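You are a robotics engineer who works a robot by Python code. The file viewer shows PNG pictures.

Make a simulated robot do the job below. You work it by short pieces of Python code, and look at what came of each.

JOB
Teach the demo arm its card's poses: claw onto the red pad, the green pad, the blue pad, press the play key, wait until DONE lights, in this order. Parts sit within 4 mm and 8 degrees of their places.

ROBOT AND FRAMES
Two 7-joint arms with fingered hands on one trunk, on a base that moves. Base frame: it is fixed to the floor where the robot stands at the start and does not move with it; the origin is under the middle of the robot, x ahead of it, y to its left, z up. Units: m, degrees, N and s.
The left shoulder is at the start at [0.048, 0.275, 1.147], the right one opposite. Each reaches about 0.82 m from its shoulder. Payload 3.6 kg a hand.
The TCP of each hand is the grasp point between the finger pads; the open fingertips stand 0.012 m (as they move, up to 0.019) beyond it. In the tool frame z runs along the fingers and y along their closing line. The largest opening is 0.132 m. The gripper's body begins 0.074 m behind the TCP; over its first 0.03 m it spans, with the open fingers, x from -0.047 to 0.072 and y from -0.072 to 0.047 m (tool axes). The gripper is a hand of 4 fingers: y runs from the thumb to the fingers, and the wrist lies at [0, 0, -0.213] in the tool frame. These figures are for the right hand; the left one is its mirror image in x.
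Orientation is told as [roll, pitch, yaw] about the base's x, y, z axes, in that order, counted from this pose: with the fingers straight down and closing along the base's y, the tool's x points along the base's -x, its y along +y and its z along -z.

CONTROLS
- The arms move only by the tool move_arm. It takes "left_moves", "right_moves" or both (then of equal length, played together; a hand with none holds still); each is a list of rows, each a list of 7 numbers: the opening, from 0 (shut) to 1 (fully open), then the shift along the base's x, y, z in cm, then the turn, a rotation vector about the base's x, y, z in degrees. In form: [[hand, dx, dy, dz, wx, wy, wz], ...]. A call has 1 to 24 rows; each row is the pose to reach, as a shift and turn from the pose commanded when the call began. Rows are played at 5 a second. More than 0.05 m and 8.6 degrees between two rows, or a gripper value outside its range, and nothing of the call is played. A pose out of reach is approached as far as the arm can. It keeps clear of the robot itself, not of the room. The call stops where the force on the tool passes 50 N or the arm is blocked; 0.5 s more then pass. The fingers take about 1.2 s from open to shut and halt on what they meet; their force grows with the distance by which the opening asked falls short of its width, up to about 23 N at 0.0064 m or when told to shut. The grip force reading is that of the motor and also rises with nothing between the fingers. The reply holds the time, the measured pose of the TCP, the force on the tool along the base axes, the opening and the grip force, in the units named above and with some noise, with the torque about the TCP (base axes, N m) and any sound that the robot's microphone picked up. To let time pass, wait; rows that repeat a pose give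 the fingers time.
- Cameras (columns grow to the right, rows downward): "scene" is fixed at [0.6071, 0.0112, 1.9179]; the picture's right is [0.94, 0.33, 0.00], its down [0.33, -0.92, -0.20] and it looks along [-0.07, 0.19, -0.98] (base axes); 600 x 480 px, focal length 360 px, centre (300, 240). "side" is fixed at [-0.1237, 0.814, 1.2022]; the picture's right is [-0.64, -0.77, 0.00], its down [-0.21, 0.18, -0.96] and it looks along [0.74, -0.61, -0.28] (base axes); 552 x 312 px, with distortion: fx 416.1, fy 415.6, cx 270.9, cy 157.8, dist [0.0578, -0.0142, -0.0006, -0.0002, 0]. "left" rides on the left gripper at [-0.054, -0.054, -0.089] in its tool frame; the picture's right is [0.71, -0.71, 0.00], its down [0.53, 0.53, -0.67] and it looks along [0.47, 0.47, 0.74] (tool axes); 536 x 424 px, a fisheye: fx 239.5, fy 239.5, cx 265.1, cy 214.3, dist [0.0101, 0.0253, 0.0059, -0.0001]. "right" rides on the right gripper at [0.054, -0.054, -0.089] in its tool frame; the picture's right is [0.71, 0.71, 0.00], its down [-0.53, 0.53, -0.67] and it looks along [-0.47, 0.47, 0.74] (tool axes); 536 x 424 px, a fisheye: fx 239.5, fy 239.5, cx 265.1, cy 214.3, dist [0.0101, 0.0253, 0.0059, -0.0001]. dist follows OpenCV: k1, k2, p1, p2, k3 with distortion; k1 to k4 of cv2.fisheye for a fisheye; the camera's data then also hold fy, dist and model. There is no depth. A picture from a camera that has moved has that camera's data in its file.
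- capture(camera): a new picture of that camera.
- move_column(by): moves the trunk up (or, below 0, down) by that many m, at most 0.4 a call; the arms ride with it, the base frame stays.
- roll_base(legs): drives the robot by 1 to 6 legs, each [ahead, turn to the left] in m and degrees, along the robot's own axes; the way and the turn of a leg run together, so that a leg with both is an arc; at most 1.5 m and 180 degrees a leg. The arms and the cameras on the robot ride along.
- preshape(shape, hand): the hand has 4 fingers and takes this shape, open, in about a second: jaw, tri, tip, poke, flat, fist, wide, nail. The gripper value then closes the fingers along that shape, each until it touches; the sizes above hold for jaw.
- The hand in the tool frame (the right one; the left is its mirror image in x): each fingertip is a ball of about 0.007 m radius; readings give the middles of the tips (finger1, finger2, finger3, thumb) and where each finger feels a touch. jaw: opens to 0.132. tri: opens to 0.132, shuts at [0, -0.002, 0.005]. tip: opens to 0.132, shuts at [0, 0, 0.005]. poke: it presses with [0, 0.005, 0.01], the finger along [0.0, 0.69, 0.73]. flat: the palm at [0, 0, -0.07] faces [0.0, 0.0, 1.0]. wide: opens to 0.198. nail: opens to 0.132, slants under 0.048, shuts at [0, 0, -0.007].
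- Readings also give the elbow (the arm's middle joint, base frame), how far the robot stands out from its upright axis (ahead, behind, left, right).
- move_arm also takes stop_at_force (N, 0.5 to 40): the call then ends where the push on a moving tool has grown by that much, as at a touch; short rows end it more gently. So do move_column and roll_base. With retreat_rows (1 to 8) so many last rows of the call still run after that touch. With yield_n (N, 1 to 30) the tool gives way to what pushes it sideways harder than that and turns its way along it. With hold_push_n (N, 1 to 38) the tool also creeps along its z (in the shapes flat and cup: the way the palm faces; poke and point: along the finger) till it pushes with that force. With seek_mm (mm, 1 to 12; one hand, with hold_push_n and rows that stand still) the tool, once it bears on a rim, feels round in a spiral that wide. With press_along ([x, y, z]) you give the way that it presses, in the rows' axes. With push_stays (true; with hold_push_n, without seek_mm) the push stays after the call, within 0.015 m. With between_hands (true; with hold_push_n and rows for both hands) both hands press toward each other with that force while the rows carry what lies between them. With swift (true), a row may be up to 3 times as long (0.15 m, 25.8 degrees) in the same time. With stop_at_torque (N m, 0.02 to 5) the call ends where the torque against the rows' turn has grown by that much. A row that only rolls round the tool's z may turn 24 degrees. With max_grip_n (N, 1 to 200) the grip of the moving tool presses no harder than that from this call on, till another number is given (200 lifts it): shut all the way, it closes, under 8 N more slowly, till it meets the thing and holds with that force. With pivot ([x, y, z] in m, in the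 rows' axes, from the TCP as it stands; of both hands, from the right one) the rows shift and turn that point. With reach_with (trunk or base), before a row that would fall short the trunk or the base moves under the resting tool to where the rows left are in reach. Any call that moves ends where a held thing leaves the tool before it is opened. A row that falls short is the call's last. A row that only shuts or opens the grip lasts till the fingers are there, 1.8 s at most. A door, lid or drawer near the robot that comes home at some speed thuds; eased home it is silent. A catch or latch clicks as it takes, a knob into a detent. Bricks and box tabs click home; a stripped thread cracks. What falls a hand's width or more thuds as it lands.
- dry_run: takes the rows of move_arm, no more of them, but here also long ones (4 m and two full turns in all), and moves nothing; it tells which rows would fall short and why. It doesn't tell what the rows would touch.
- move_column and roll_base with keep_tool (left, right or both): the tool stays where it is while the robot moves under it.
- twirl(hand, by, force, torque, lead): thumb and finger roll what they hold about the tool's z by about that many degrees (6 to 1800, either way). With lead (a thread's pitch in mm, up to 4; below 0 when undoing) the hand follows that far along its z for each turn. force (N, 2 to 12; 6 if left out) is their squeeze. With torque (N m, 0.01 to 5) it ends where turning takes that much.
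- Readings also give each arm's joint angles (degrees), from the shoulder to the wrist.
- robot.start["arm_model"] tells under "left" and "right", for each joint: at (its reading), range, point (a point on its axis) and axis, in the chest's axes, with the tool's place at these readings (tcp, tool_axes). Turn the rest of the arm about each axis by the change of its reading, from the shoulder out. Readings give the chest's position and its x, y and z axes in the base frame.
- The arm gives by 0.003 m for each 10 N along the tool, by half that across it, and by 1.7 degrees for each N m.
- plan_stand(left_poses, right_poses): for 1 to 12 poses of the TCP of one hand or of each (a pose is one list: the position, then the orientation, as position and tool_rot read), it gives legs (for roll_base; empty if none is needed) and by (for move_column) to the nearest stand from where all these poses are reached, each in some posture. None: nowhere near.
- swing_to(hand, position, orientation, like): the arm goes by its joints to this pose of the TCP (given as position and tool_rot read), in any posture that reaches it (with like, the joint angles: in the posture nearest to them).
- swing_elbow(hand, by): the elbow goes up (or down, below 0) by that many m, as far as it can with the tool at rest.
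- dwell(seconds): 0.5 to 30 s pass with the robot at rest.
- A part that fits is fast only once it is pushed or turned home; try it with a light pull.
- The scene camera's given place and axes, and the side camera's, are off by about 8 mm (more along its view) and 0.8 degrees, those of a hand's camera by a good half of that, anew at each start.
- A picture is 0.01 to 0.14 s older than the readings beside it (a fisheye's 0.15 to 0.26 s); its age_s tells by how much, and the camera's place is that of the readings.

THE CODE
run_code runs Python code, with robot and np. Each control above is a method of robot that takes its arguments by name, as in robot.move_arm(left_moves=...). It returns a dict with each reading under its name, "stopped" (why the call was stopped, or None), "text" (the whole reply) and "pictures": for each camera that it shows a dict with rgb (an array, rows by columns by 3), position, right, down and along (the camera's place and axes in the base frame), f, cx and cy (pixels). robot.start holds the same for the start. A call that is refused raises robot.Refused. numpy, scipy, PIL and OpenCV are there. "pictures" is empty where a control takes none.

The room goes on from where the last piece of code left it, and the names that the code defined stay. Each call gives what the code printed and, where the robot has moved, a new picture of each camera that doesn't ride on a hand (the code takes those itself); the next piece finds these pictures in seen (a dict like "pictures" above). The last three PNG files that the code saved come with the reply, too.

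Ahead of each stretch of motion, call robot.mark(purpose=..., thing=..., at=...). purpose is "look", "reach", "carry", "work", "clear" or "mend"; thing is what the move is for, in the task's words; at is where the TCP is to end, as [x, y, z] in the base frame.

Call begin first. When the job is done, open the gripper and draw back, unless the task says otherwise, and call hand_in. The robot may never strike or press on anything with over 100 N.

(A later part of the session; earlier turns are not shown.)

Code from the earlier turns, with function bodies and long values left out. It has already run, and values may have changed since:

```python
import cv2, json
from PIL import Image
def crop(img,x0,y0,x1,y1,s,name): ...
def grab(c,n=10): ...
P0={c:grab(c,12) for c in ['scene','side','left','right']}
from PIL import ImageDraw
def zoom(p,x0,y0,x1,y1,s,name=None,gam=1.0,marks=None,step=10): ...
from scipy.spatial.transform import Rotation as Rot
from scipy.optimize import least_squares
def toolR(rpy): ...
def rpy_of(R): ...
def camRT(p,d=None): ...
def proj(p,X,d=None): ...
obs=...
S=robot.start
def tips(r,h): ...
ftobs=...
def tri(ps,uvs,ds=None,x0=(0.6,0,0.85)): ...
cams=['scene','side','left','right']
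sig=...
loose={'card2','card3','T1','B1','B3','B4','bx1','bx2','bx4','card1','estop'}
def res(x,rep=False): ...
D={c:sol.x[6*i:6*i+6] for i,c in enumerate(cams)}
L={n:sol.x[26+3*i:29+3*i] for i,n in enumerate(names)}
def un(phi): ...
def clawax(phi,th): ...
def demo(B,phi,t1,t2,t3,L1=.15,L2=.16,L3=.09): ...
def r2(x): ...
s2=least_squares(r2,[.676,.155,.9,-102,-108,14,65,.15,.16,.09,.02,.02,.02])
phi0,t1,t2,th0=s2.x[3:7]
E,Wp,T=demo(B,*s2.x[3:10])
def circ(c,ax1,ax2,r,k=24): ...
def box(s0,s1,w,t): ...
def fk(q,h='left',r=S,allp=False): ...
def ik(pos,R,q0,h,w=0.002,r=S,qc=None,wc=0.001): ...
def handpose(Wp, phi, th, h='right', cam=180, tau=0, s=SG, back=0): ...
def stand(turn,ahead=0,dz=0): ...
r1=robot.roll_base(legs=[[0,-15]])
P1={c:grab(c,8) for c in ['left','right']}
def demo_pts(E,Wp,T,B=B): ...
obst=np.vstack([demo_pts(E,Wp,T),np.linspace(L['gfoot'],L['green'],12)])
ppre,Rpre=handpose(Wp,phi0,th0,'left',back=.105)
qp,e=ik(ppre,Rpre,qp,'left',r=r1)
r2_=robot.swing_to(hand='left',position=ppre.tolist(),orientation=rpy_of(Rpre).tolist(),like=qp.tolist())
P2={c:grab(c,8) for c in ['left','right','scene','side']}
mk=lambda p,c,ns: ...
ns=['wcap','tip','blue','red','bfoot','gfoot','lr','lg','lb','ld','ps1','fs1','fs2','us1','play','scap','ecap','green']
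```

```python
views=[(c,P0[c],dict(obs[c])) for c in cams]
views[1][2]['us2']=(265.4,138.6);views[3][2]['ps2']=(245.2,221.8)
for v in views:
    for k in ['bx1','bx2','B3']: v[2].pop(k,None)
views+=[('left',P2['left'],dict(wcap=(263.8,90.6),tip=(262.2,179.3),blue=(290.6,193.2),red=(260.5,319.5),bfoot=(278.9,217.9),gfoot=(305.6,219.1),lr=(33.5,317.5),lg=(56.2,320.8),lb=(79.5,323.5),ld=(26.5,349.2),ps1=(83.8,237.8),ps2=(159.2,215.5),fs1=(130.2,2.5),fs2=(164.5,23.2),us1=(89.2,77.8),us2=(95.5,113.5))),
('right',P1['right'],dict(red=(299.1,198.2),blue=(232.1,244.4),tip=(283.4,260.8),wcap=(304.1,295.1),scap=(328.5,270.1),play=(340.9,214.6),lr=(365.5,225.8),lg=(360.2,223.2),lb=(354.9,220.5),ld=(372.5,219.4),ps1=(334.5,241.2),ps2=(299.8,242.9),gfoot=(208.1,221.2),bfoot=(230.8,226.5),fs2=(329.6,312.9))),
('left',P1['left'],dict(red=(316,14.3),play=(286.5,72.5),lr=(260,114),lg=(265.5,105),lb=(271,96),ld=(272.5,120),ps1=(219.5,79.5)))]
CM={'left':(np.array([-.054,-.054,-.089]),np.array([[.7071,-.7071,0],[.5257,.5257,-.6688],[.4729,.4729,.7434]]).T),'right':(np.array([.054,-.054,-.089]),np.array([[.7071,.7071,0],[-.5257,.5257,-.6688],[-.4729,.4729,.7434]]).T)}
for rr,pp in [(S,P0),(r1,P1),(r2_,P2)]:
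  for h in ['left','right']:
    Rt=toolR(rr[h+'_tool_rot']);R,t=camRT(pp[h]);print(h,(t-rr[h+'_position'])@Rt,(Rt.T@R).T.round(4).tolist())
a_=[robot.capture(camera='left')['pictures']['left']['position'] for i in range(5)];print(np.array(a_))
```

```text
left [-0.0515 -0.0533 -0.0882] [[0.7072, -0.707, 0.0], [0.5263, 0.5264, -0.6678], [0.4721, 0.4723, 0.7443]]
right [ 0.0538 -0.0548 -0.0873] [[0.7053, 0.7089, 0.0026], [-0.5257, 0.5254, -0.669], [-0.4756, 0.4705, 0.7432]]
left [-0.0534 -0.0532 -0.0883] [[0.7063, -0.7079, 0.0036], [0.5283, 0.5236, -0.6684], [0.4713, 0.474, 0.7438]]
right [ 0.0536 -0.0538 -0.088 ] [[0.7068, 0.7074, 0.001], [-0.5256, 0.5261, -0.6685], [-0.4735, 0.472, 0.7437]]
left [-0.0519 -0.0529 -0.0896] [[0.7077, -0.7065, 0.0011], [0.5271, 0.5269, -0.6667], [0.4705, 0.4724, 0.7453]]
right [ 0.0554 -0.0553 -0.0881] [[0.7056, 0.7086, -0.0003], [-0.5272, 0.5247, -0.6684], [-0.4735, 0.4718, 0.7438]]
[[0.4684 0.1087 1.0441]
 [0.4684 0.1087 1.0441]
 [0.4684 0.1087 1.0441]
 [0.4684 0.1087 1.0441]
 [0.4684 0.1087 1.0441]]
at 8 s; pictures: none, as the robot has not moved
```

```python
CT={'left':np.array([-.0535,-.0535,-.0885]),'right':np.array([.0535,-.0535,-.0885])}
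_c,_s=0.66795/2**.5,0.7442/2**.5
CR={'left':np.array([[2**-.5,-2**-.5,0],[_s,_s,-.66795],[_c,_c,.7442]]).T,'right':np.array([[2**-.5,2**-.5,0],[-_s,_s,-.66795],[-_c,_c,.7442]]).T}
def tool_from_cam(p,h):
    R,t=camRT(p);Rt=R@CR[h].T;u,_,vt=np.linalg.svd(Rt);Rt=u@vt
    return t-Rt@CT[h],Rt
def toolpose(rr,pp,h):
    t,Rt=tool_from_cam(pp[h],h);return (0.7*t+0.3*np.array(rr[h+'_position'])),Rt
ft=[(c,P0[c],toolpose(S,P0,h),i,u,s) for c,h,i,u,s in ftobs]
ft+=[('scene',P2['scene'],toolpose(r2_,P2,'left'),i,u,.5) for i,u in [(0,(300,271.6)),(1,(292.3,289.5)),(3,(280.2,303.1)),(2,(273,319.6))]]
print(proj(P2['scene'],tips(r2_,'left'),D['scene']))
ft+=[('left',P2['left'],tool_from_cam(P2['left'],'left'),i,u,s) for i,u,s in [(0,(135.5,104),3),(3,(386.5,102.5),3),(1,(184,263),1.5),(2,(339.5,263),1.5)]]
TIPS={'right':np.array([[1,0],[0,1],[-1,0],[0,-1.]]),'left':np.array([[-1,0],[0,1],[1,0],[0,-1.]])}
fth=[x[1] for x in ftobs]+['left']*8
def ba(views,L0,D0):
    names=sorted({k for v in views for k in v[2]})
    nv=len(views);o1=26;o2=o1+6*nv
    def res(x,rep=False):
        D={c:x[6*i:6*i+6] for i,c in enumerate(cams)};a,b=x[24:26]
        X={n:x[o2+3*i:o2+3+3*i] for i,n in enumerate(names)}
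        out=[D[c]/sig[c] for c in cams]
        for j,(c,p,ob) in enumerate(views):
            dv=x[o1+6*j:o1+6+6*j];out.append(dv/(np.array([.0006]*3+[.0012]*3) if c in CT else 1e-5))
            ks=list(ob);e=proj(p,np.array([X[k] for k in ks]),D[c]+dv)-np.array([ob[k] for k in ks])
            s=np.array([(0.8 if n in loose or n=='tip' else 0.35)*(3 if n in('card2','card3','T1') else 1) for n in ks])
            if rep:
                print(j,c,dv*1000,{k:ee.round(1).tolist() for k,ee in zip(ks,e) if np.abs(ee).max()>.7})
            out.append((e/s[:,None]).ravel())
        for (c,p,(t0,Rt),i,u,s),h in zip(ft,fth):
            t=np.append(TIPS[h][i]*(0.073+a),0.005+b)
            e=proj(p,t0+Rt@t,D[c])[0]-u
            if rep: print(c,h,i,e.round(1),end='; ')
            out.append(e/s)
        out.append([(a-0.002)/.003,b/.003])
        zs=np.array([X[n][2] for n in ['B1','B4','gfoot','bfoot']]);out.append((zs-zs.mean())/0.002)
        zs=np.array([X[n][2] for n in ['lr','lg','lb','ld']]);out.append((zs-zs.mean())/0.0005)
        return np.concatenate(out)
    x0=np.concatenate([D0[c] for c in cams]+[[.002,0],np.zeros(6*nv)]+[L0.get(n,np.array([.66,.12,.9])) for n in names])
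    sol=least_squares(res,x0,loss='soft_l1',x_scale=0.01,max_nfev=60)
    res(sol.x,True)
    D={c:sol.x[6*i:6*i+6] for i,c in enumerate(cams)}
    L={n:sol.x[o2+3*i:o2+3+3*i] for i,n in enumerate(names)}
    sd=np.sqrt(np.diag(np.linalg.inv(sol.jac.T@sol.jac)))
    print(D,sol.x[24:26])
    for i,n in enumerate(names):
        if n in('red','green','blue','play','wcap','tip','scap','ecap','gfoot','lr'): print(n,L[n],sd[o2+3*i:o2+3+3*i],'moved',L[n]-L0.get(n,0))
    return L,D,[sol.x[o1+6*j:o1+6+6*j] for j in range(nv)]
L,D,DV=ba(views,L,D)
```

```text
[[300.6222 272.0641]
 [293.1181 289.5172]
 [274.2551 318.4698]
 [280.8837 303.139 ]]
0 scene [-0.0001 -0.     -0.      0.     -0.      0.    ] {'tip': [0.2, -0.8], 'card1': [-0.3, 0.7], 'T1': [-0.7, 0.1], 'card2': [-0.8, -0.3]}
1 side [ 0. -0. -0.  0.  0.  0.] {'T1': [-0.7, 0.2]}
2 left [-0.0697 -0.0078 -0.181   0.162  -0.2768  0.1588] {'ps1': [0.3, -1.6]}
3 right [ 0.8154  0.1361 -0.3548 -0.2131  1.4441 -0.4798] {'card2': [-0.8, -0.0]}
4 left [-0.3674 -0.1605  0.3338 -0.1235 -0.3052 -0.2766] {}
5 right [-0.408  -0.0043  0.4322 -0.1259 -0.7829  0.5279] {'tip': [-0.4, -0.7]}
6 left [ 0.3073 -0.1551 -0.0326  0.3149  0.533   0.1258] {}
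scene left 0 [-0.2  0.2]; scene left 2 [0.  0.1]; scene left 3 [-0.2 -0.2]; scene right 1 [0.3 0.4]; scene right 2 [-0.1  0.6]; scene right 3 [ 0.1 -0.2]; side left 0 [-0.2  0.1]; side left 1 [-0.1  0.1]; side left 2 [0.  0.1]; right right 0 [0.2 0. ]; right right 1 [-0.6 -1.2]; right right 2 [-0.1 -0.8]; right right 3 [-1.8  0.5]; scene left 0 [0.5 0. ]; scene left 1 [-0.   0.1]; scene left 3 [-0.1 -0.1]; scene left 2 [ 0.2 -0.2]; left left 0 [-1.3  1. ]; left left 3 [1.2 1.3]; left left 1 [0.2 0.3]; left left 2 [0.7 0.5]; {'scene': array([-0.0003, -0.004 , -0.007 ,  0.0137,  0.0006,  0.0197]), 'side': array([ 0.003 ,  0.0042, -0.0008, -0.0101,  0.0065,  0.0083]), 'left': array([ 0.0019,  0.0018,  0.    ,  0.0057,  0.001 , -0.    ]), 'right': array([-0.0023, -0.0008,  0.0053, -0.0089,  0.005 ,  0.0002])} [ 0.0015 -0.0015]
blue [ 0.7195 -0.0788  0.8675] [0.0013 0.0009 0.0013] moved [-0.0006  0.0013  0.0033]
ecap [0.6672 0.2056 1.0487] [0.0011 0.0011 0.0012] moved [-0.0015  0.0006  0.0026]
gfoot [ 0.7313 -0.1474  0.8124] [0.0015 0.001  0.0016] moved [-0.001   0.0018  0.0038]
green [ 0.7282 -0.1333  1.0356] [0.0013 0.0011 0.0016] moved [-0.0008  0.0005  0.0026]
lr [0.5289 0.2009 0.8321] [0.0009 0.0009 0.0013] moved [-0.0009  0.0017  0.0028]
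play [0.5301 0.1083 0.8387] [0.0009 0.0008 0.0013] moved [-0.0008  0.0015  0.0023]
red [ 0.5423 -0.0056  0.8361] [0.001  0.0007 0.0012] moved [-0.0005  0.0014  0.0022]
scap [0.6535 0.1609 0.9037] [0.0011 0.001  0.0012] moved [-0.0012  0.001   0.0028]
tip [0.6453 0.0137 0.928 ] [0.0015 0.001  0.0015] moved [-0.0014  0.0016  0.0015]
wcap [0.635  0.0534 1.0089] [0.0009 0.0007 0.0008] moved [-0.0012  0.0005  0.0026]
at 8 s; pictures: none, as the robot has not moved
```

```python
s2=least_squares(r2,s2.x);print(s2.x,s2.fun*1000)
B=s2.x[:3];phi0,t1,t2,th0=s2.x[3:7]
E,Wp,T=demo(B,*s2.x[3:10]);a,n,b=clawax(phi0,th0)
print(Wp,L['wcap']+0.018*n,T)
def rect(p,d,O,e1,e2,r1,r2_,sc=12000,name=None,gam=.6,grid=.01,circles=()):
    g1,g2=np.meshgrid(np.arange(r1[0],r1[1],1/sc),np.arange(r2_[0],r2_[1],1/sc))
    XX=O+g1[...,None]*e1+g2[...,None]*e2
    uv=proj(p,XX.reshape(-1,3),d).reshape(g1.shape+(2,)).astype(np.float32)
    im=cv2.remap(p['rgb'].astype(np.float32),uv[...,0],uv[...,1],cv2.INTER_CUBIC)
    im=Image.fromarray((255*np.clip(im/255,0,1)**gam).astype(np.uint8));dr=ImageDraw.Draw(im)
    for x in np.arange(np.ceil(r1[0]/grid)*grid,r1[1],grid):
        dr.text(((x-r1[0])*sc,2),'%d'%round(x*1000),fill=(255,255,0))
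        for y in np.arange(np.ceil(r2_[0]/grid)*grid,r2_[1],grid):
            X,Y=(x-r1[0])*sc,(y-r2_[0])*sc;dr.line([X-4,Y,X+4,Y],fill=(0,255,255));dr.line([X,Y-4,X,Y+4],fill=(0,255,255))
    for y in np.arange(np.ceil(r2_[0]/grid)*grid,r2_[1],grid): dr.text((2,(y-r2_[0])*sc),'%d'%round(y*1000),fill=(255,255,0))
    for x,y,r in circles:
        X,Y=(x-r1[0])*sc,(y-r2_[0])*sc;dr.ellipse([X-r*sc,Y-r*sc,X+r*sc,Y+r*sc],outline=(255,0,0))
    if name: im.save(name)
    return im
rect(P2['left'],D['left']+DV[4],Wp-0.016*n,b,a,(-.055,.04),(-.04,.075),sc=10000,name='a.png')
rect(P0['right'],D['right']+DV[3],Wp+0.011*b,n,a,(-.04,.04),(-.03,.1),sc=8000,name='b.png')
rect(P0['right'],D['right']+DV[3],Wp,n,a,(-.04,.04),(-.03,.1),sc=8000,name='c.png')
```

```text
[   0.6774    0.1549    0.9037 -102.8638 -108.1119   14.4094   65.7878    0.1527    0.1611    0.0886    0.0247    0.0209    0.0182] [-0.1073 -0.47    0.      0.4498  0.31    0.1143  0.5067 -0.2626 -0.1764 -0.1277  0.0292  0.     -0.2755  0.3716  0.942   0.4574 -0.3572 -0.4488  1.3784
 -0.3341 -0.7931 -1.0214 -0.3052]
[0.6532 0.0491 1.0087] [0.6526 0.0494 1.0089] [0.6452 0.0137 0.928 ]
at 8 s; pictures: a.png, b.png, c.png
```

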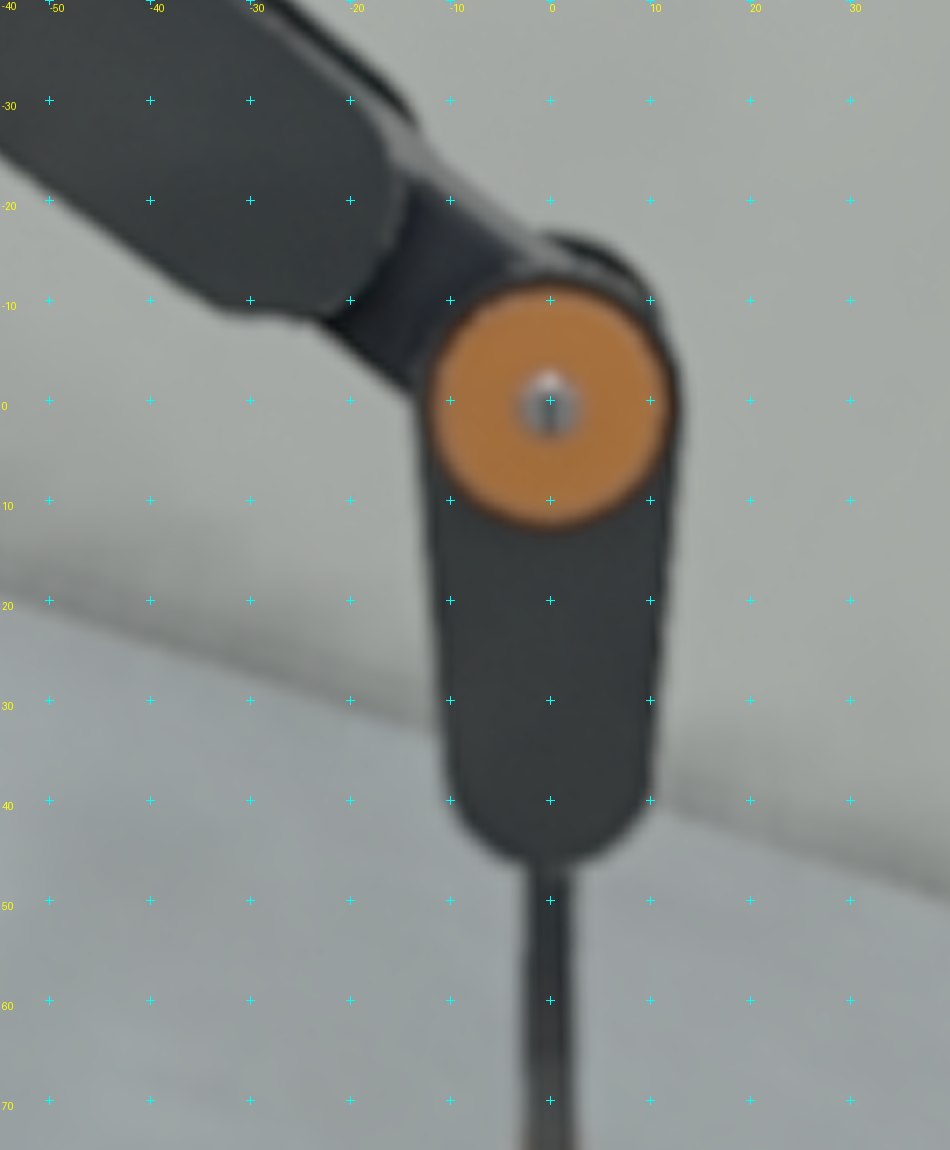

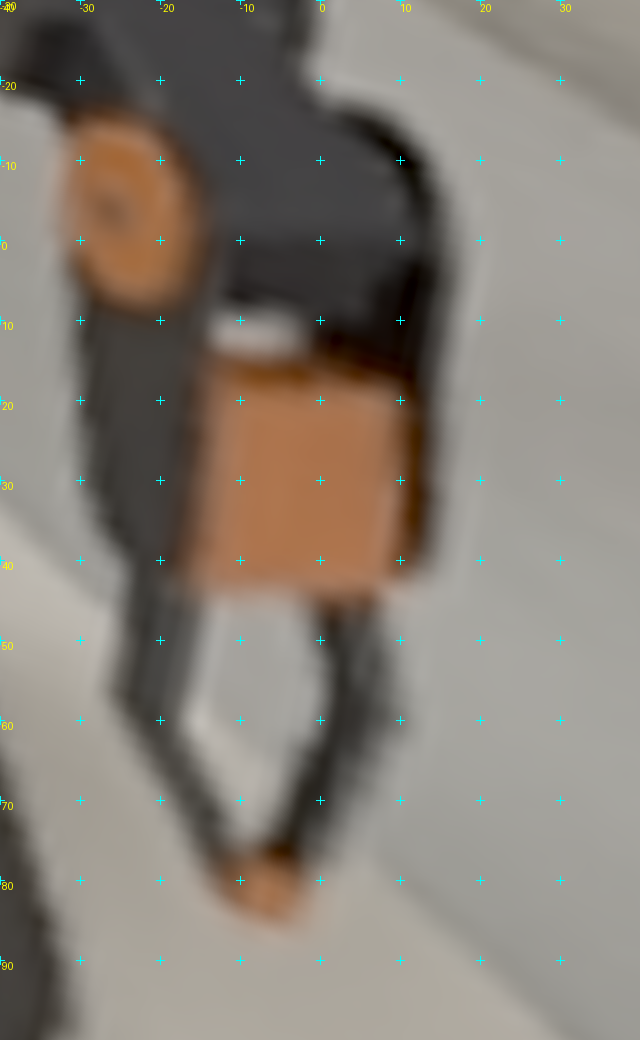

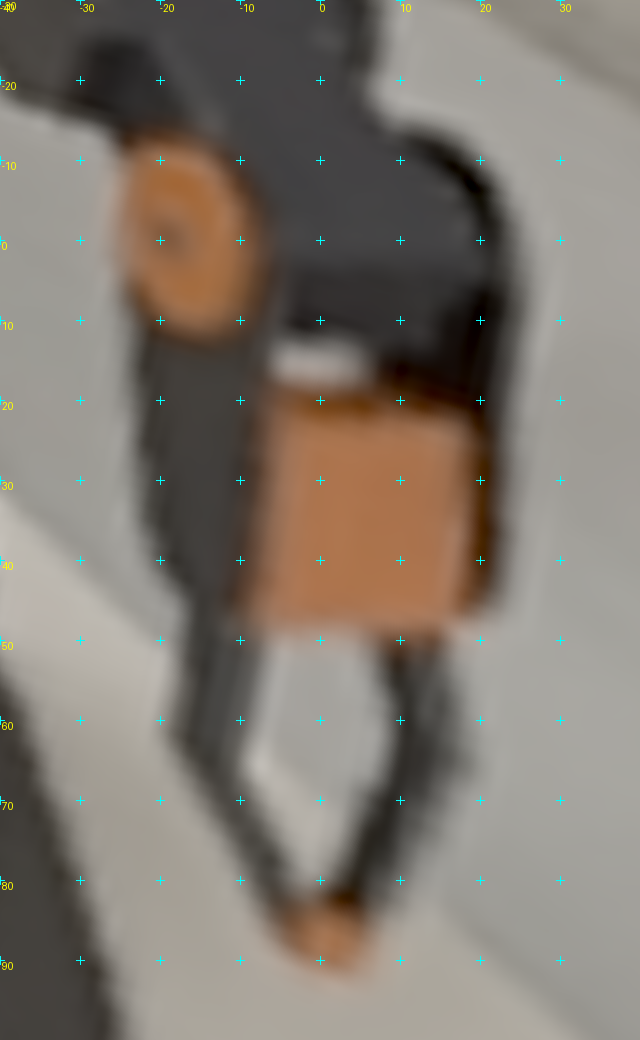

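```python
SG=0.030;BK=0.004;L3=0.0925
cmd=[ppre.copy(),Rpre.copy()]
def mkrows(poses,ops,c=None):
    c=c or cmd
    if np.isscalar(ops): ops=[ops]*len(poses)
    return [[float(o)]+((p-c[0])*100).round(4).tolist()+Rot.from_matrix(R@c[1].T).as_rotvec(degrees=True).round(4).tolist() for (p,R),o in zip(poses,ops)]
def go(poses,ops,**kw):
    global cmd,last
    last=robot.move_arm(left_moves=mkrows(poses,ops),**kw)
    if last['stopped']:
        print('STOPPED',last['stopped']);cmd=[np.array(last['left_position']),toolR(last['left_tool_rot'])]
    else: cmd=[poses[-1][0].copy(),poses[-1][1].copy()]
    return last
def show(r):
    for l in r['text'].split('\n'):
        if not l.startswith(('right','trunk','stands','chest axes','robot x')): print(l)
def interp(A,B_,ts):
    rv=Rot.from_matrix(B_[1]@A[1].T).as_rotvec()
    return [(A[0]+(B_[0]-A[0])*t,Rot.from_rotvec(rv*t).as_matrix()@A[1]) for t in ts]
def ease(k): 
    t=np.arange(1,k+1)/k;return 0.5-0.5*np.cos(np.pi*t)
def az(k): v=L[k]-B;return np.degrees(np.arctan2(v[1],v[0]))
pads={'red':(az('red'),90),'green':(az('green'),0),'blue':(az('blue'),45)};print(pads)
G=handpose(Wp,phi0,th0,'left',s=SG,back=BK)
K=[G]+[handpose(L[k]-L3*clawax(*pads[k])[0],*pads[k],'left',s=SG,back=BK) for k in pads]
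path=interp(cmd,G,[.5,1])+interp(K[0],K[1],np.linspace(0,1,6)[1:])+interp(K[1],K[2],np.linspace(0,1,11)[1:])+interp(K[2],K[3],np.linspace(0,1,7)[1:])
dr=robot.dry_run(left_moves=mkrows(path,.3));print(dr['text'])
```

```text
{'red': (np.float64(-130.07393552766112), 90), 'green': (np.float64(-80.00850740482048), 0), 'blue': (np.float64(-79.7980018942528), 45)}
every row is in reach
left fingertips at the last pose, as now bent (base frame): [[0.7, 0.037, 0.912], [0.713, -0.035, 0.839], [0.726, -0.107, 0.912], [0.713, -0.035, 0.985]]
at 8 s; pictures: scene, side
```

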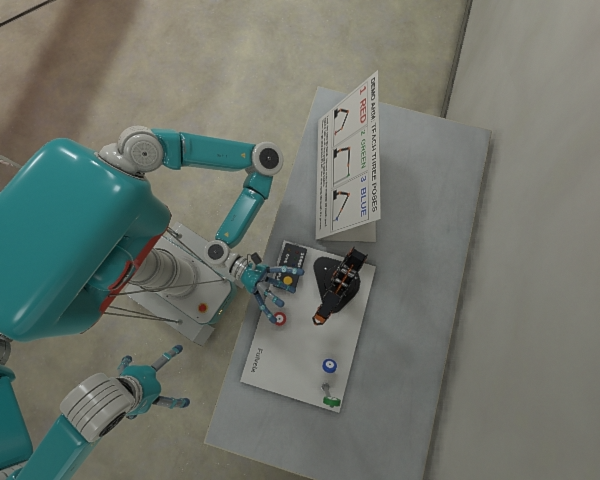

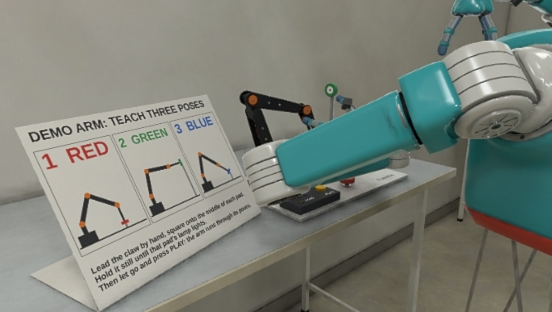

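```python
robot.mark(purpose='reach',thing="the demo arm's claw",at=G[0].round(4).tolist())
G1=handpose(Wp,phi0,th0,'left',s=SG,back=.037)
r3=go(interp(cmd,G1,ease(6)),[.85,.7,.56,.46,.44,.44]);show(r3)
P3={c:grab(c,8) for c in ['left','right','scene']}
tp=tool_from_cam(P3['left'],'left');print(G1[0],tp[0],Rot.from_matrix(tp[1]@G1[1].T).as_rotvec(degrees=True))
ftw=tp[0]+np.array(r3['left_fingertips'])@tp[1].T
print((ftw-Wp)@np.array([a,n,b]).T)
zoom(P3['left'],0,0,536,424,2,'a.png',0.7,proj(P3['left'],np.array([L['wcap'],T,L['blue']]),D['left']),step=20)
rect(P3['left'],D['left'],Wp-0.016*n,b,a,(-.055,.04),(-.04,.075),sc=10000,name='b.png',circles=[((f-Wp)@b,(f-Wp)@a,.007) for f in ftw])
zoom(P3['scene'],265,260,365,345,10,'c.png',0.6,proj(P3['scene'],ftw,D['scene']))
```

```text
clock: 9.2
left_position: [0.6157, 0.0451, 0.9813]
left_tool_rot: [-89.7, -20.6, 76.8]
left_wrist_force: [0.2, -0.3, 0.5]
left_torque: [-0.01, -0.01, 0.0]
left_finger_gap: 0.0602
left_grip_force: 5.5
left_shape: jaw
left_fingertips: [[-0.0341, 0.0, 0.0045], [-0.0001, 0.0341, 0.0048], [0.0335, -0.0001, 0.005], [-0.0001, -0.0394, 0.0057]]
left_joint angles: [52.6, 46.7, -65.9, 114.9, -26.2, -77.0, -109.1]
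left_elbow: [0.3828, 0.3811, 1.0037]
left joints allow a turn about the tool's z of: [130.0, -210.0]
chest position: [0.0089, 0.012, 1.1226]
[0.6144 0.0454 0.9814] [0.6127 0.0459 0.9801] [ 0.0369  0.164  -0.2262]
[[ 0.007  -0.0342 -0.0247]
 [ 0.0551 -0.0341 -0.0248]
 [ 0.0547 -0.034   0.0232]
 [ 0.0032 -0.0331  0.0272]]
at 9 s; pictures: scene, side, a.png, b.png, c.png
```

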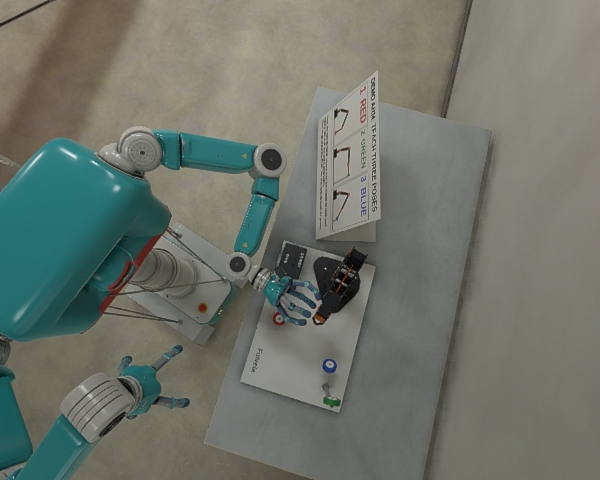

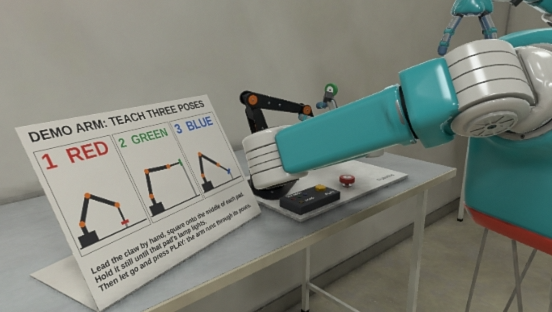

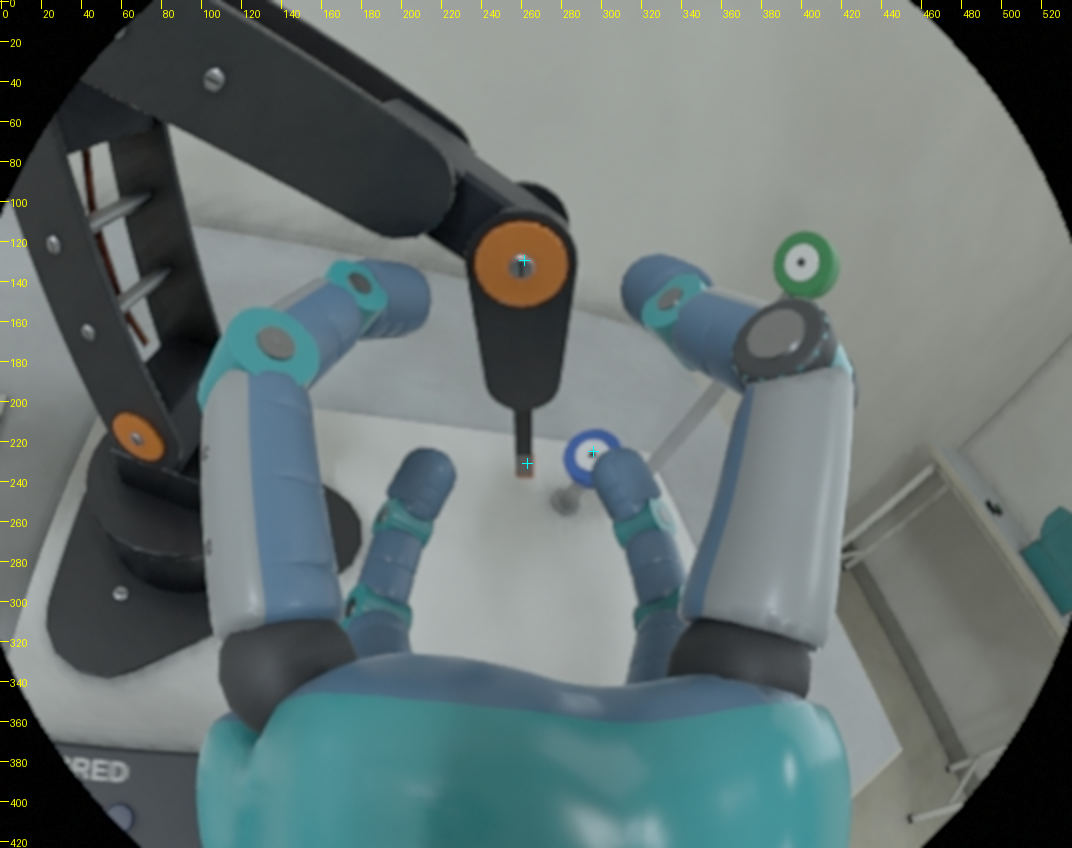

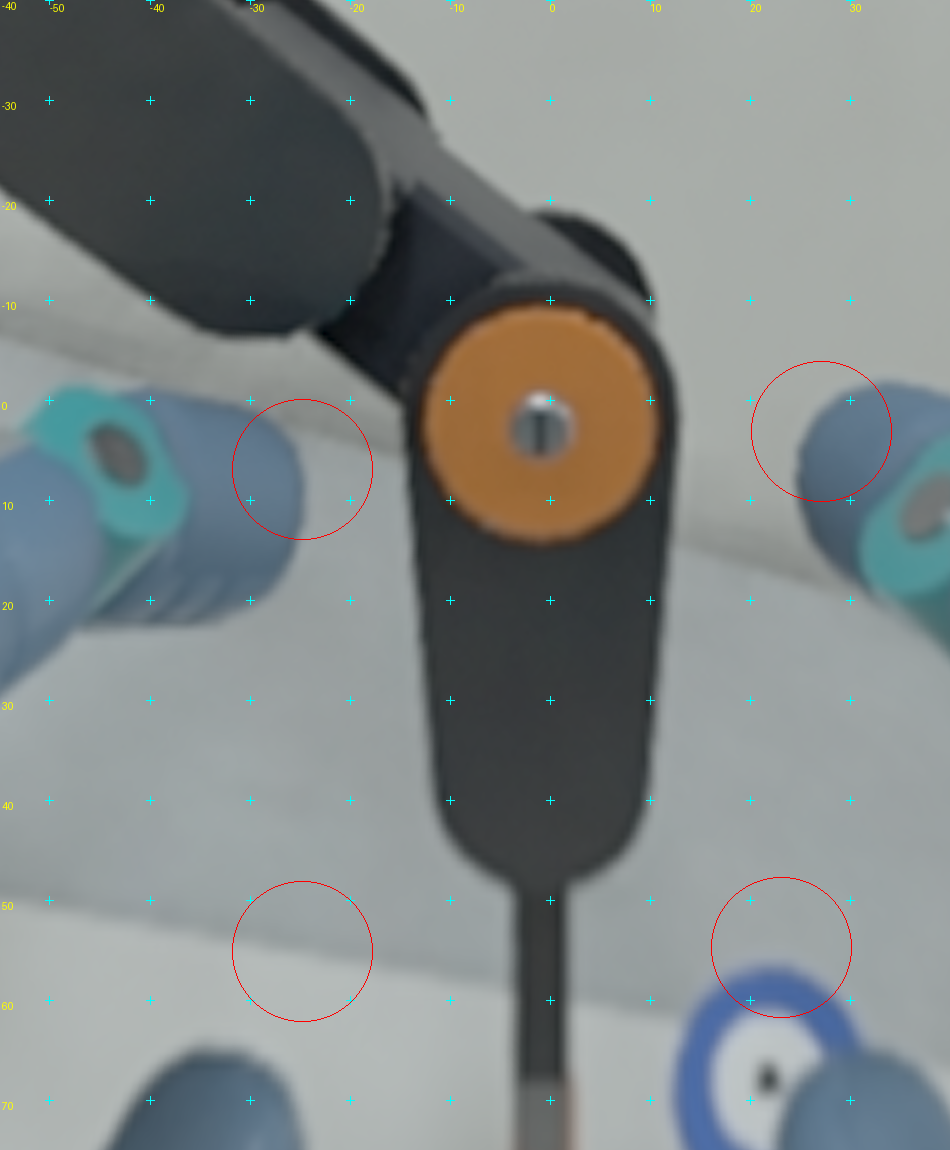

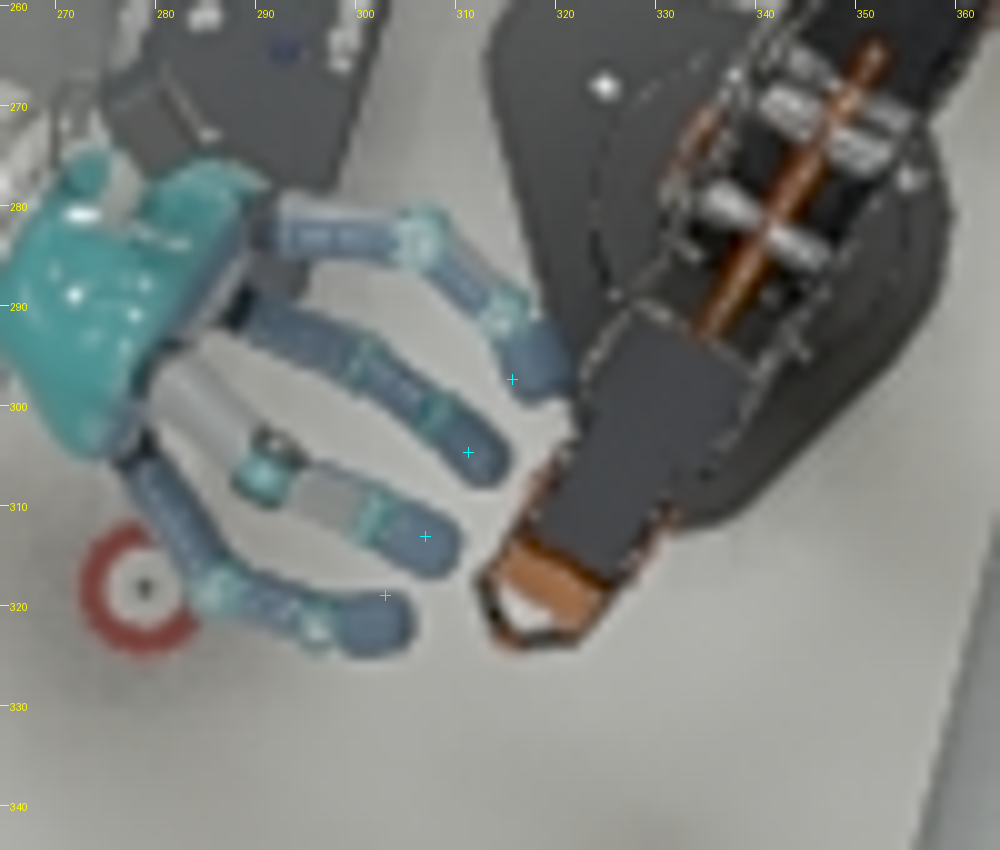

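```python
def cen(p,u,rad=3,dark=True):
    g=p['rgb'].mean(2);u=np.array(u,float)
    for it in range(4):
        yy,xx=np.mgrid[int(u[1])-rad-2:int(u[1])+rad+3,int(u[0])-rad-2:int(u[0])+rad+3]
        v=g[yy,xx]*(-1 if dark else 1);m=np.hypot(xx-u[0],yy-u[1])<=rad
        w=np.clip(v-np.percentile(v[m],30),0,None)*m
        u=np.array([(w*xx).sum(),(w*yy).sum()])/w.sum()
    return tuple(u.round(2).tolist())
p=P3['left']
o3=dict(green=cen(p,(400,130.5),4),blue=cen(p,(295.5,226),3),wcap=(260.2,132.2),scap=cen(p,(68,218.5),4,False),fs2=cen(p,(106.5,39.2),7,False),us1=cen(p,(26.2,121.5),5,False),us2=cen(p,(43.5,165.5),5,False),ps1=cen(p,(59.8,296.2),5,False),bfoot=(282.3,250.3))
print(o3)
def withpose(p,h,t,Rt):
    q=dict(p);R=Rt@CR[h];q['position']=t+Rt@CT[h];q['right'],q['down'],q['along']=R.T;return q
def best(p,rr,c,h='left'):
    t,Rt=tool_from_cam(p,h);tt=(t+np.array(rr[h+'_position'])+c[0])/3
    RR=Rot.from_matrix([Rt,toolR(rr[h+'_tool_rot']),c[1]]).mean().as_matrix()
    return withpose(p,h,tt,RR)
views[4]=('left',best(P2['left'],r2_,(ppre,Rpre)),views[4][2])
views.append(('left',best(p,r3,G1),o3))
L,D,DV=ba(views,L,D)
s2=least_squares(r2,s2.x);print(s2.x)
B=s2.x[:3];phi0,t1,t2,th0=s2.x[3:7];E,Wp,T=demo(B,*s2.x[3:10]);a,n,b=clawax(phi0,th0);print(Wp,(G1[0]-Wp)@np.array([a,n,b]).T)
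def onplane(p,d,u,O,e1,e2):
    return least_squares(lambda x:proj(p,O+x[0]*e1+x[1]*e2,d)[0]-u,[0,0]).x
for u in [(290.5,281.5),(306.5,283.5),(315,290.5),(318,296)]: print(onplane(P3['scene'],D['scene'],u,G1[0],-G1[1][:,0],G1[1][:,2]))
zoom(p,230,100,430,270,7,'a.png',.7,proj(views[-1][1],np.array([L[k] for k in o3]+[T]),D['left']+DV[-1]))
```

```text
{'green': (400.11, 130.72), 'blue': (295.84, 226.84), 'wcap': (260.2, 132.2), 'scap': (67.04, 217.1), 'fs2': (107.06, 38.09), 'us1': (26.12, 120.87), 'us2': (43.53, 164.95), 'ps1': (59.47, 296.65), 'bfoot': (282.3, 250.3)}
0 scene [-0.     -0.0001  0.      0.0001 -0.      0.    ] {'tip': [0.2, -0.8], 'card1': [-0.3, 0.7], 'card2': [-0.8, -0.4]}
1 side [ 0. -0. -0.  0.  0.  0.] {'T1': [-0.7, 0.2]}
2 left [-0.0615 -0.0257 -0.1952  0.1978 -0.2692  0.1866] {'ps1': [0.3, -1.6]}
3 right [ 0.7725  0.1412 -0.3293 -0.255   1.422  -0.4853] {'card2': [-0.8, -0.1]}
4 left [-0.313   0.2457  0.3755 -0.0776 -0.1824 -0.6649] {}
5 right [-0.3966 -0.0301  0.4372 -0.0856 -0.7547  0.5346] {'tip': [-0.4, -0.8]}
6 left [ 0.2919 -0.1401 -0.0084  0.2691  0.4894  0.1452] {}
7 left [ 0.1075 -0.3086 -0.0678 -0.1063 -0.014   0.2128] {}
scene left 0 [-0.2  0.3]; scene left 2 [0.1 0.1]; scene left 3 [-0.2 -0.2]; scene right 1 [0.2 0.4]; scene right 2 [-0.1  0.6]; scene right 3 [ 0.  -0.2]; side left 0 [-0.2  0.1]; side left 1 [-0.1  0.2]; side left 2 [0.1 0.1]; right right 0 [0.5 0.1]; right right 1 [-0.6 -1.2]; right right 2 [-0.2 -0.7]; right right 3 [-2.1  0.5]; scene left 0 [0.4 0. ]; scene left 1 [-0.1  0.2]; scene left 3 [-0.2 -0.1]; scene left 2 [ 0.1 -0.2]; left left 0 [-1.4  0.9]; left left 3 [0.8 1.3]; left left 1 [-0. -0.]; left left 2 [0.4 0.4]; {'scene': array([-0.0006, -0.0036, -0.007 ,  0.0143,  0.0009,  0.0194]), 'side': array([ 0.003 ,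  0.0035,  0.    , -0.0104,  0.0063,  0.0085]), 'left': array([ 0.0021,  0.0019, -0.0002,  0.0052,  0.0008, -0.001 ]), 'right': array([-0.0023, -0.0008,  0.0053, -0.0099,  0.0056,  0.0003])} [ 0.0015 -0.0017]
blue [ 0.7193 -0.0785  0.8679] [0.0013 0.0008 0.0012] moved [-0.0002  0.0003  0.0004]
ecap [0.6672 0.2057 1.0491] [0.0011 0.001  0.0012] moved [-0.      0.0001  0.0004]
gfoot [ 0.7313 -0.147   0.8127] [0.0015 0.001  0.0014] moved [-0.      0.0004  0.0003]
green [ 0.7283 -0.133   1.0356] [0.0011 0.001  0.001 ] moved [ 0.0001  0.0003 -0.    ]
lr [0.529  0.2011 0.8327] [0.0008 0.0008 0.0012] moved [0.0001 0.0002 0.0006]
play [0.5302 0.1086 0.8392] [0.0009 0.0008 0.0012] moved [0.0001 0.0003 0.0005]
red [ 0.5424 -0.0053  0.8365] [0.0009 0.0007 0.0011] moved [0.0001 0.0003 0.0004]
scap [0.6539 0.1624 0.9043] [0.0011 0.0008 0.0012] moved [0.0004 0.0015 0.0006]
tip [0.6453 0.014  0.9283] [0.0015 0.001  0.0014] moved [0.     0.0003 0.0004]
wcap [0.635  0.0537 1.0091] [0.0008 0.0006 0.0007] moved [0.     0.0003 0.0002]
[   0.6777    0.1563    0.9043 -102.8737 -107.7717   14.5017   65.8956    0.1522    0.1615    0.0882    0.0246    0.0209    0.0182]
[0.6532 0.0491 1.0089] [ 0.0301 -0.0369  0.    ]
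[ 0.0356 -0.0737]
[ 0.0532 -0.0355]
[ 0.049  -0.0078]
[0.0406 0.0059]
at 9 s; pictures: a.png
```

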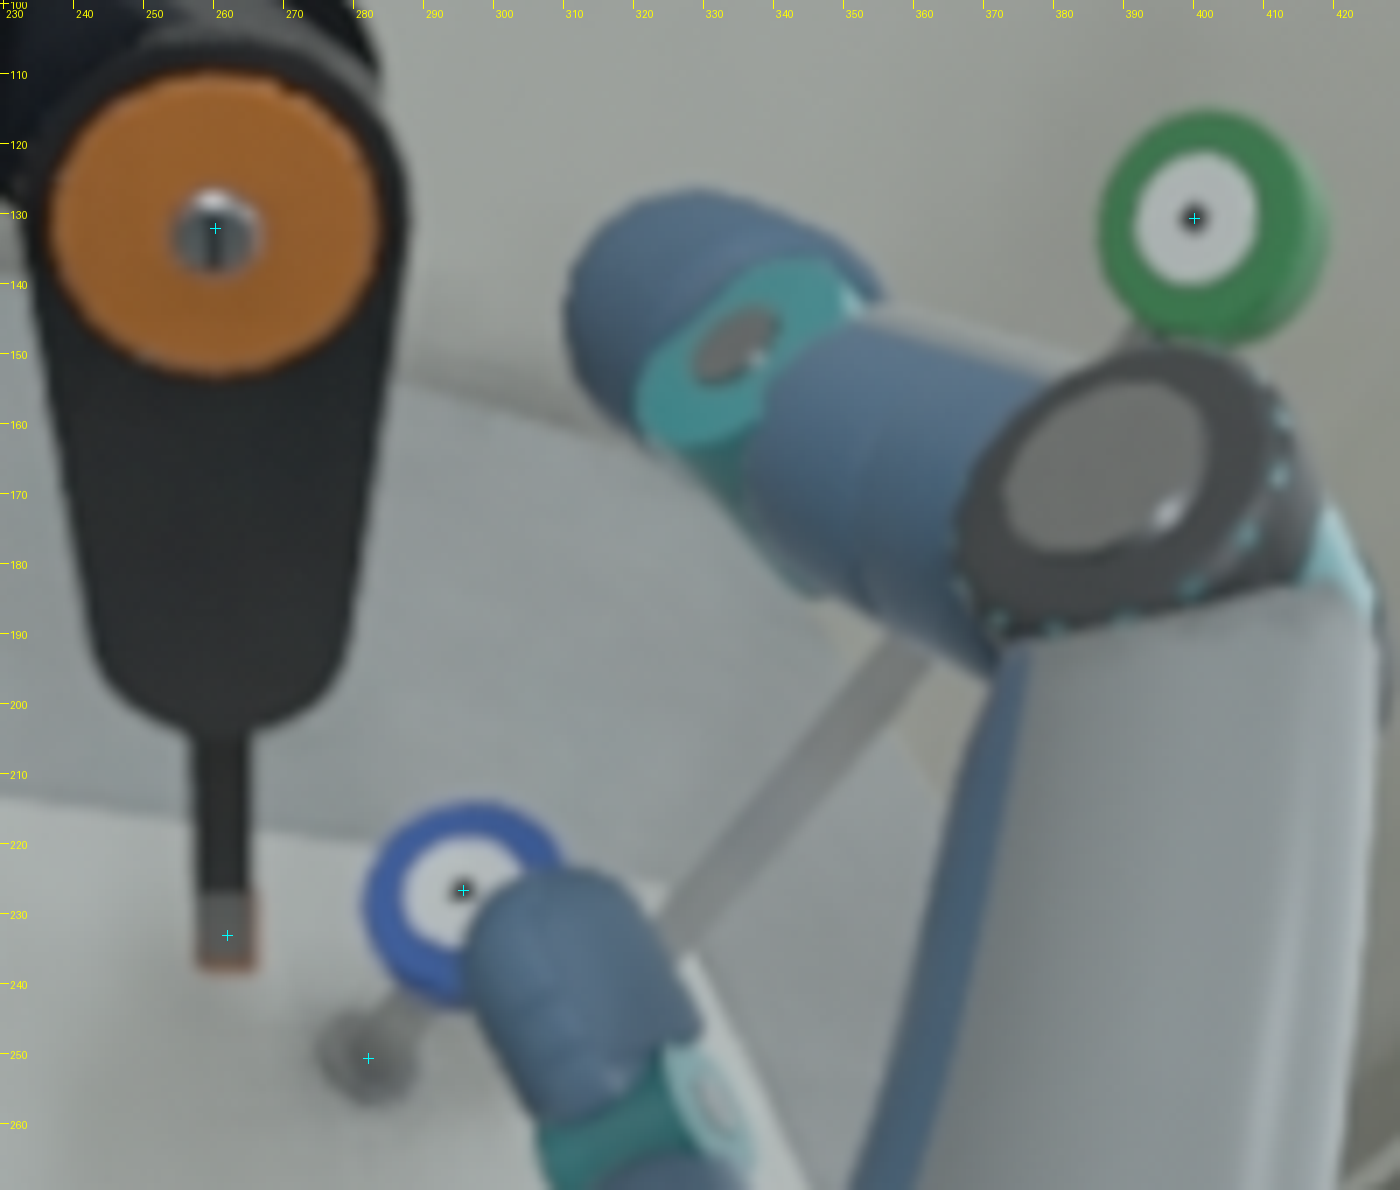

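```python
SG=0.032;BK=0.006;CAM=184
G=handpose(Wp,phi0,th0,'left',cam=CAM,s=SG,back=BK)
Gm=handpose(Wp,phi0,th0,'left',cam=CAM,s=SG,back=.027)
robot.mark(purpose='reach',thing="the demo arm's claw",at=G[0].round(4).tolist())
r4=go(interp(cmd,Gm,[.5,1])+interp(Gm,G,[.25,.5,.75,1]),.41,stop_at_force=3);show(r4)
if not r4['stopped']:
    r5=go([G],0.0,max_grip_n=200);show(r5)
P4={c:grab(c,6) for c in ['left','right','scene']}
zoom(P4['left'],0,0,536,424,2,'a.png',0.7,step=20)
zoom(P4['scene'],275,260,365,345,10,'b.png',0.6,proj(P4['scene'],np.array([L['wcap'],T]),D['scene']))
zoom(P4['right'],250,230,350,330,9,'c.png',0.6,proj(P1['right'],np.array([L['wcap'],T]),D['right']+DV[5]))
```

```text
clock: 10.8
left_position: [0.6437, 0.0384, 0.9791]
left_tool_rot: [-90.0, -16.9, 77.0]
left_wrist_force: [0.3, 0.1, 0.8]
left_torque: [0.01, -0.04, 0.0]
left_finger_gap: 0.0528
left_grip_force: 0.0
left_shape: jaw
left_fingertips: [[-0.0326, -0.0001, 0.0046], [-0.0002, 0.0326, 0.0044], [0.0332, 0.0005, 0.005], [0.0003, -0.0339, 0.0054]]
left_joint angles: [53.4, 44.8, -64.2, 108.0, -25.7, -71.9, -105.0]
left_elbow: [0.3823, 0.3713, 1.0036]
left joints allow a turn about the tool's z of: [130.0, -200.0]
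chest position: [0.0089, 0.012, 1.1226]
clock: 12.3
left_position: [0.6446, 0.0385, 0.9805]
left_tool_rot: [-90.0, -16.9, 77.0]
left_wrist_force: [-0.1, 0.1, -0.1]
left_mean force: [-0.1, 0.05, 0.22]
left_torque: [-0.03, 0.01, 0.01]
left_finger_gap: 0.0259
left_grip_force: 12.0
left_shape: jaw
left_fingertips: [[-0.0187, 0.0007, 0.0061], [-0.0002, 0.0228, 0.006], [0.0164, -0.0002, 0.0063], [-0.0005, -0.0217, 0.0051]]
left_touch: [[-0.0141, -0.003, 0.0065], [0.0032, 0.0175, 0.0059], [0.0117, 0.0041, 0.006], -]
left_joint angles: [53.5, 44.7, -64.3, 108.0, -25.7, -71.9, -105.0]
left_elbow: [0.3823, 0.3713, 1.0036]
left joints allow a turn about the tool's z of: [130.0, -200.0]
chest position: [0.0089, 0.0119, 1.1226]
at 12 s; pictures: scene, side, a.png, b.png, c.png
```

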